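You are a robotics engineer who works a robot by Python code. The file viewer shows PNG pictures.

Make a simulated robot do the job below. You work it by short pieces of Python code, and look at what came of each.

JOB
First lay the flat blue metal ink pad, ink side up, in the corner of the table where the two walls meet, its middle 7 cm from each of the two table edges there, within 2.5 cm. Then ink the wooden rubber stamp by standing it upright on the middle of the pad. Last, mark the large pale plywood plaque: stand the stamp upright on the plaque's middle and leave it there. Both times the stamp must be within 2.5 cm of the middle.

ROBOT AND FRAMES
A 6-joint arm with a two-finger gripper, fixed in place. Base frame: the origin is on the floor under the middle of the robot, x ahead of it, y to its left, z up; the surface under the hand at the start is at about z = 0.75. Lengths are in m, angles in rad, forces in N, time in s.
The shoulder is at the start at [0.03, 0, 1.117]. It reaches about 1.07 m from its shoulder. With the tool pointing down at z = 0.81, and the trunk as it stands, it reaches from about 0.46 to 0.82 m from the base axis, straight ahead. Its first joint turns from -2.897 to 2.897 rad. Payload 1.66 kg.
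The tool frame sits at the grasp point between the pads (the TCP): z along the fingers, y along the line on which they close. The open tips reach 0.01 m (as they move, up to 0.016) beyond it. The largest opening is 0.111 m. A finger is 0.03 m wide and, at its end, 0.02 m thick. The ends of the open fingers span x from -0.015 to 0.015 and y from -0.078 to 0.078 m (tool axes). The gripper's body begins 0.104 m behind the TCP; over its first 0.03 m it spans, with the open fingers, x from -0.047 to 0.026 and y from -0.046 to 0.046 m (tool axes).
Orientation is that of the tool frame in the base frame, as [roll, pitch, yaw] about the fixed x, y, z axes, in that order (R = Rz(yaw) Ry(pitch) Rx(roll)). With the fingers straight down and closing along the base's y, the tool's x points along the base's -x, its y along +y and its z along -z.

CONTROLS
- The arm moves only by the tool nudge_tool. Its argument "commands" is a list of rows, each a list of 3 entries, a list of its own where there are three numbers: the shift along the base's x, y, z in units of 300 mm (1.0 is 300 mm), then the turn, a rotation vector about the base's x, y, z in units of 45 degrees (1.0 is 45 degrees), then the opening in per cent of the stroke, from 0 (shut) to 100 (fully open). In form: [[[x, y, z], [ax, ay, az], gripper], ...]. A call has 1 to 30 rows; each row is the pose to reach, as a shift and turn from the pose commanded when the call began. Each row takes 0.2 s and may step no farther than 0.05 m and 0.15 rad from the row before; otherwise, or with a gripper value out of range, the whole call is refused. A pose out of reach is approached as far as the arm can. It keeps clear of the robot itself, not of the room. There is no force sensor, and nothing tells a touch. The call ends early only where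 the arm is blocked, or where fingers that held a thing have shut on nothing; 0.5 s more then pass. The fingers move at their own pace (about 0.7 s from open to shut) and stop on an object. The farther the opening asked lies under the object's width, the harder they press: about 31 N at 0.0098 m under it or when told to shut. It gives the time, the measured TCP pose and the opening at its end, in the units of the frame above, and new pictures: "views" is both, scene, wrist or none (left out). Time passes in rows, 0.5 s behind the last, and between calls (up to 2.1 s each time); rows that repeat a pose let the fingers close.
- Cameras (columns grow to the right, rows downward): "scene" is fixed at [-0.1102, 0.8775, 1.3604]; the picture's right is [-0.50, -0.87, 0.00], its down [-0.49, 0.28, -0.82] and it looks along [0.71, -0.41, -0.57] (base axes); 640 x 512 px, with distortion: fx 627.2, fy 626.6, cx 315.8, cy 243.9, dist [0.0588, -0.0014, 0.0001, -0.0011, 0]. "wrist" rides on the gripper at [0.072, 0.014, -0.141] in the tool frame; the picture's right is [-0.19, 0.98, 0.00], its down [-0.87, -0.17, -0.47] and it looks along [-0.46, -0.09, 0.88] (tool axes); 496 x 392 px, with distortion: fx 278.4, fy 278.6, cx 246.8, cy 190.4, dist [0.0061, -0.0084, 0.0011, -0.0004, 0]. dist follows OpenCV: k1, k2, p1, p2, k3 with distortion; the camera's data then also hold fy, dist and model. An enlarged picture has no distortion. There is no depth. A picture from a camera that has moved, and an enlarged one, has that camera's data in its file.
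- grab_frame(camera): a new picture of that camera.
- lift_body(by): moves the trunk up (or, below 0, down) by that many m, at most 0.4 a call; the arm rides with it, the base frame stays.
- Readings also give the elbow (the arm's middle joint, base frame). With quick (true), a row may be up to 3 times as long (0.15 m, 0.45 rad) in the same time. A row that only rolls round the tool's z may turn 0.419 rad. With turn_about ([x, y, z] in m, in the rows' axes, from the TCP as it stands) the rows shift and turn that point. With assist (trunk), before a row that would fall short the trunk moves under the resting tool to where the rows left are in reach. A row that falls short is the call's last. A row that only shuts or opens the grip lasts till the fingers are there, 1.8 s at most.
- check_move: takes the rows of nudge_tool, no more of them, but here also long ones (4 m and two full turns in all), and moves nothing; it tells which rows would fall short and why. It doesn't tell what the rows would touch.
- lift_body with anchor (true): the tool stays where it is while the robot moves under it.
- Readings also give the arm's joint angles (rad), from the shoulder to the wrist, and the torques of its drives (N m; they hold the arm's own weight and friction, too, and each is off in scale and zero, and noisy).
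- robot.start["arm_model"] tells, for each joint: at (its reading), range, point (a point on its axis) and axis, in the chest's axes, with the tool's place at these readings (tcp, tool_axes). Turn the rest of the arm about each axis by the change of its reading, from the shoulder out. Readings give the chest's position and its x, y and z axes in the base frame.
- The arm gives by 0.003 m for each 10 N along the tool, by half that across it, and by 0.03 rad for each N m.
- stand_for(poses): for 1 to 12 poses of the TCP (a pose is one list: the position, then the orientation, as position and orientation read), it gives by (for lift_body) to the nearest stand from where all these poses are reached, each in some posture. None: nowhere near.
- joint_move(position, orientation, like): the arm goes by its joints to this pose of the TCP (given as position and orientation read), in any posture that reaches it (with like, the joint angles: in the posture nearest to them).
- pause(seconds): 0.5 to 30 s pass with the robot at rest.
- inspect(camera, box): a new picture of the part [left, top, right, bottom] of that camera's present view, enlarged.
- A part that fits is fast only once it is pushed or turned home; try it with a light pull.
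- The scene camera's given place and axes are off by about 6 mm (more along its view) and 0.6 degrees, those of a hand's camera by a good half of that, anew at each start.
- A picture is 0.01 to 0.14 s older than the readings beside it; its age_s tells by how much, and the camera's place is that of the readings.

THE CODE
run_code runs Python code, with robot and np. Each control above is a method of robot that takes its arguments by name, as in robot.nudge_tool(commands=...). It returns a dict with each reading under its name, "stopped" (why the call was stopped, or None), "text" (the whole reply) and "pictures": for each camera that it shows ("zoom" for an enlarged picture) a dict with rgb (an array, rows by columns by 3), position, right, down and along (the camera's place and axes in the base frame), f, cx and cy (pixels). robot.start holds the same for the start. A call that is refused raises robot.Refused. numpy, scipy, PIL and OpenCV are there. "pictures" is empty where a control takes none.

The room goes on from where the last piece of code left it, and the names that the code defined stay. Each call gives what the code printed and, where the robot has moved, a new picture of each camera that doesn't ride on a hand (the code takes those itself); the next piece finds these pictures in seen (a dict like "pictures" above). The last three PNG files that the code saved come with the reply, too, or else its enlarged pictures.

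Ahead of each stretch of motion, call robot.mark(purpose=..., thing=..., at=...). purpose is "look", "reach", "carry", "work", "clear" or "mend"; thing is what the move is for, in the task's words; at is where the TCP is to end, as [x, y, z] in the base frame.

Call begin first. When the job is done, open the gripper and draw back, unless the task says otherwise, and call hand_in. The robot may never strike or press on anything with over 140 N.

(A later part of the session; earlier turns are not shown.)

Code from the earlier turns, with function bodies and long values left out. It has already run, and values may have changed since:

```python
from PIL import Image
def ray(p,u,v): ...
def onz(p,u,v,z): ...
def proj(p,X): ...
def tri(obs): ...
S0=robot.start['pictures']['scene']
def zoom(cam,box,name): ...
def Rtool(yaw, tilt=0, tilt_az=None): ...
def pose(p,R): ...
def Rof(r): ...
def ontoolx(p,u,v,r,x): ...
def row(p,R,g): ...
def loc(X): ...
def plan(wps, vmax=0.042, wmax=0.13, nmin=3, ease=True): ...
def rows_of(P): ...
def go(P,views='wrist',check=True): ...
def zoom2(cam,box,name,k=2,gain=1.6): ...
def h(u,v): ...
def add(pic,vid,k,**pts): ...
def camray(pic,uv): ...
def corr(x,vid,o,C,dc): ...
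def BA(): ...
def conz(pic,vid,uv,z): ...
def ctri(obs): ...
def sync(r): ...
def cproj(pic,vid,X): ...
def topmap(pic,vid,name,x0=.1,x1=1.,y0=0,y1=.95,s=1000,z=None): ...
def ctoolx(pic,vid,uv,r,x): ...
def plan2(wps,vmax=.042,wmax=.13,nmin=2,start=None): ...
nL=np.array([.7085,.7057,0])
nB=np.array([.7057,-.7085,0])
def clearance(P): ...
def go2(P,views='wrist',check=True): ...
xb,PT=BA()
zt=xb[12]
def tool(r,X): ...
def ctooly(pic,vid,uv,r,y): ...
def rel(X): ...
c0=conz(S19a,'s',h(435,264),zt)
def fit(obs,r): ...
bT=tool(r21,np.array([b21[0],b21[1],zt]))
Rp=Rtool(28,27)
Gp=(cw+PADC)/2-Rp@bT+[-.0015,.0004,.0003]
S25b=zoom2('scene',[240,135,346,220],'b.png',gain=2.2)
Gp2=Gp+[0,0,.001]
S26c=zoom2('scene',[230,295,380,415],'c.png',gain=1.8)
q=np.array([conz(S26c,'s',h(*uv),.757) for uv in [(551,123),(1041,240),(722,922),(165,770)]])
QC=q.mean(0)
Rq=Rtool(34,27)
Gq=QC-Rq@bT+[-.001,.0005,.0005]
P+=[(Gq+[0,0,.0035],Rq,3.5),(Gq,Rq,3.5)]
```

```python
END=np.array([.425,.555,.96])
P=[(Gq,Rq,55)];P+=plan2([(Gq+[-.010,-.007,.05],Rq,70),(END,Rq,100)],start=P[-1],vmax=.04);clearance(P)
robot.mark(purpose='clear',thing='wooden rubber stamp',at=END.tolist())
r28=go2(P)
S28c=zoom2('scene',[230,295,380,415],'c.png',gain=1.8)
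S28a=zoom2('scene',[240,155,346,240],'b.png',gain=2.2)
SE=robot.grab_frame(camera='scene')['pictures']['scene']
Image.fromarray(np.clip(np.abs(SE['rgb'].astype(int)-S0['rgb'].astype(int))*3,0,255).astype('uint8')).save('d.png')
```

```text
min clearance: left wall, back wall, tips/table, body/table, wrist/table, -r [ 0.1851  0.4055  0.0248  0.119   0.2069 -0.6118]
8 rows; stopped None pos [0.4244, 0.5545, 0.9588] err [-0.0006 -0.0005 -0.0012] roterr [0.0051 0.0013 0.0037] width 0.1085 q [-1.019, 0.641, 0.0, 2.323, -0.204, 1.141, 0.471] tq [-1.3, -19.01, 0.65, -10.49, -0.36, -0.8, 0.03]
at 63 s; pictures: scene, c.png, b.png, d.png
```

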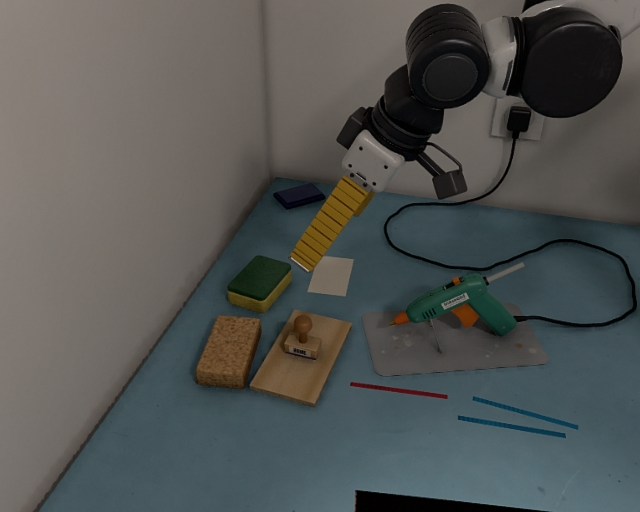

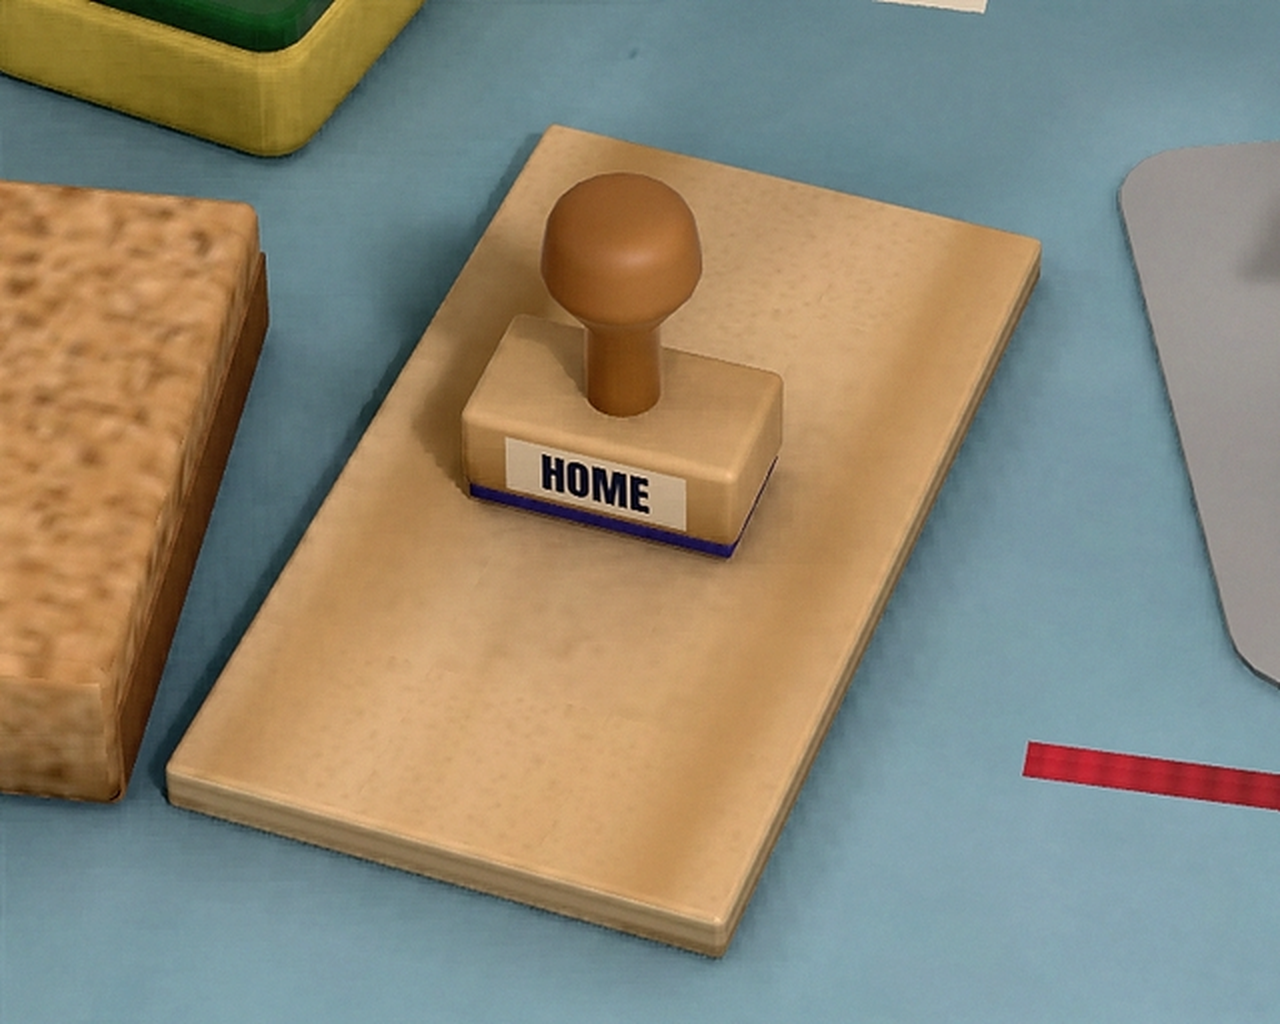

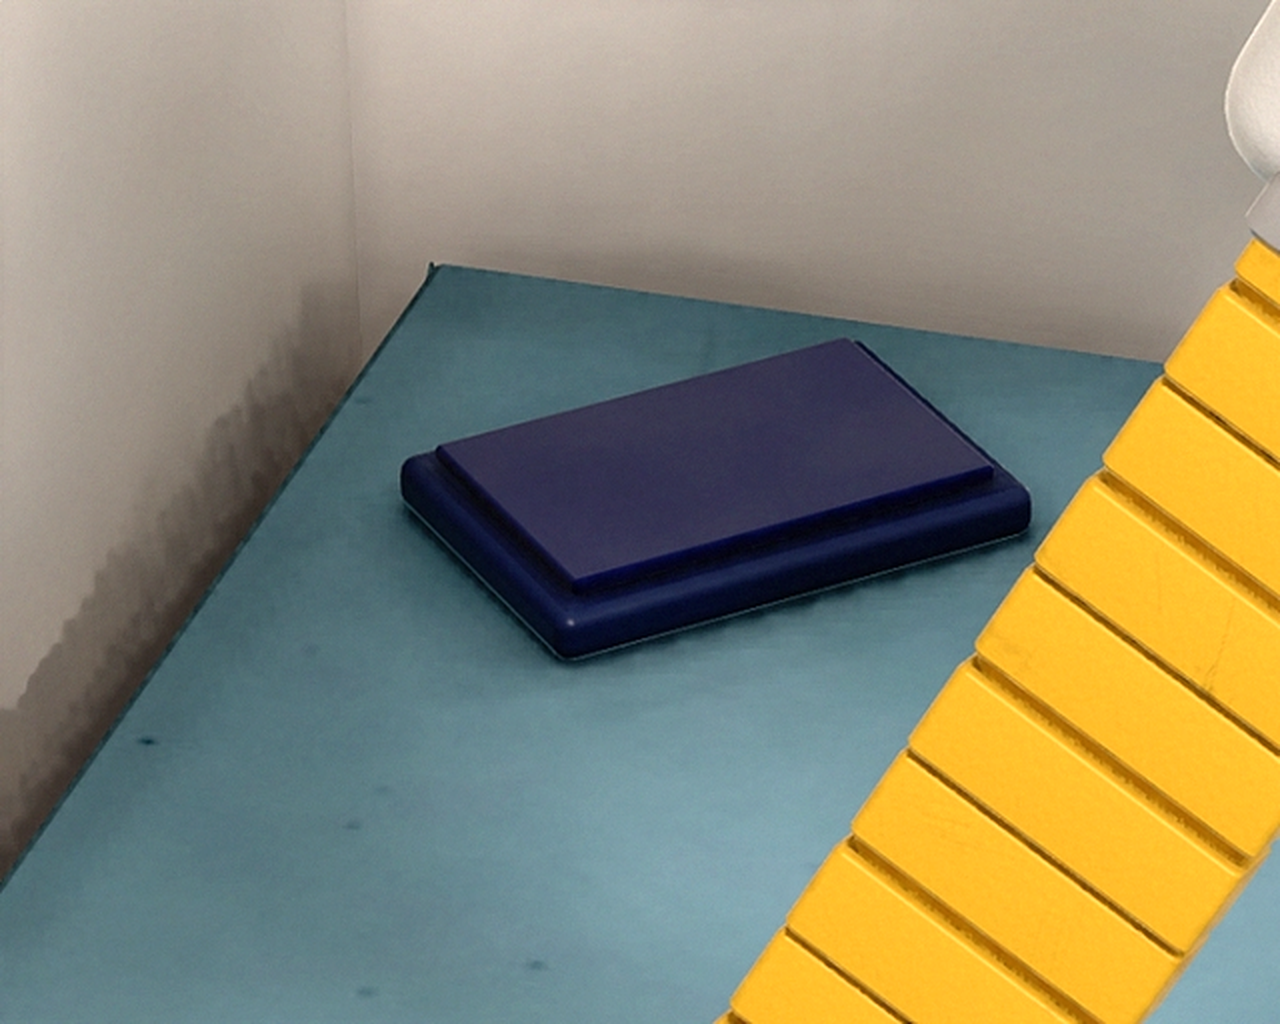

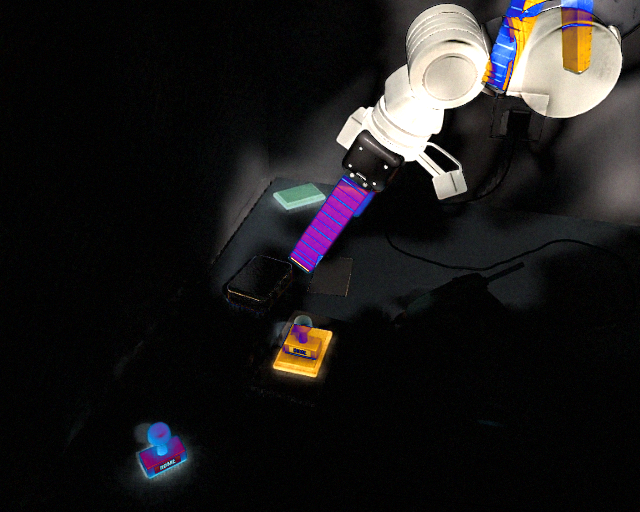

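```python
pk=np.array([conz(S28a,'s',h(*uv),zt+.0122) for uv in [(438,446),(849,337),(994,465),(575,579)]]).mean(0)
print('pad from edges',(c0-pk)@nL,(c0-pk)@nB)
sc=(conz(S28c,'s',h(470,497),.757)+conz(S28c,'s',h(777,463),.757))/2;print('stamp off plaque middle',np.linalg.norm((sc-QC)[:2]))
sp=(conz(S25b,'s',h(562,686),zt+.0122)+conz(S25b,'s',h(871,686),zt+.0122))/2;print('stamp off pad middle',np.linalg.norm((sp-pk)[:2]))
```

```text
pad from edges 0.0719321427466251 0.07043111258077392
stamp off plaque middle 0.0021548701197094556
stamp off pad middle 0.0032222312595517615
at 63 s; pictures: none, as the robot has not moved
```

Request:
hand_in()

```text
Handed in.
```

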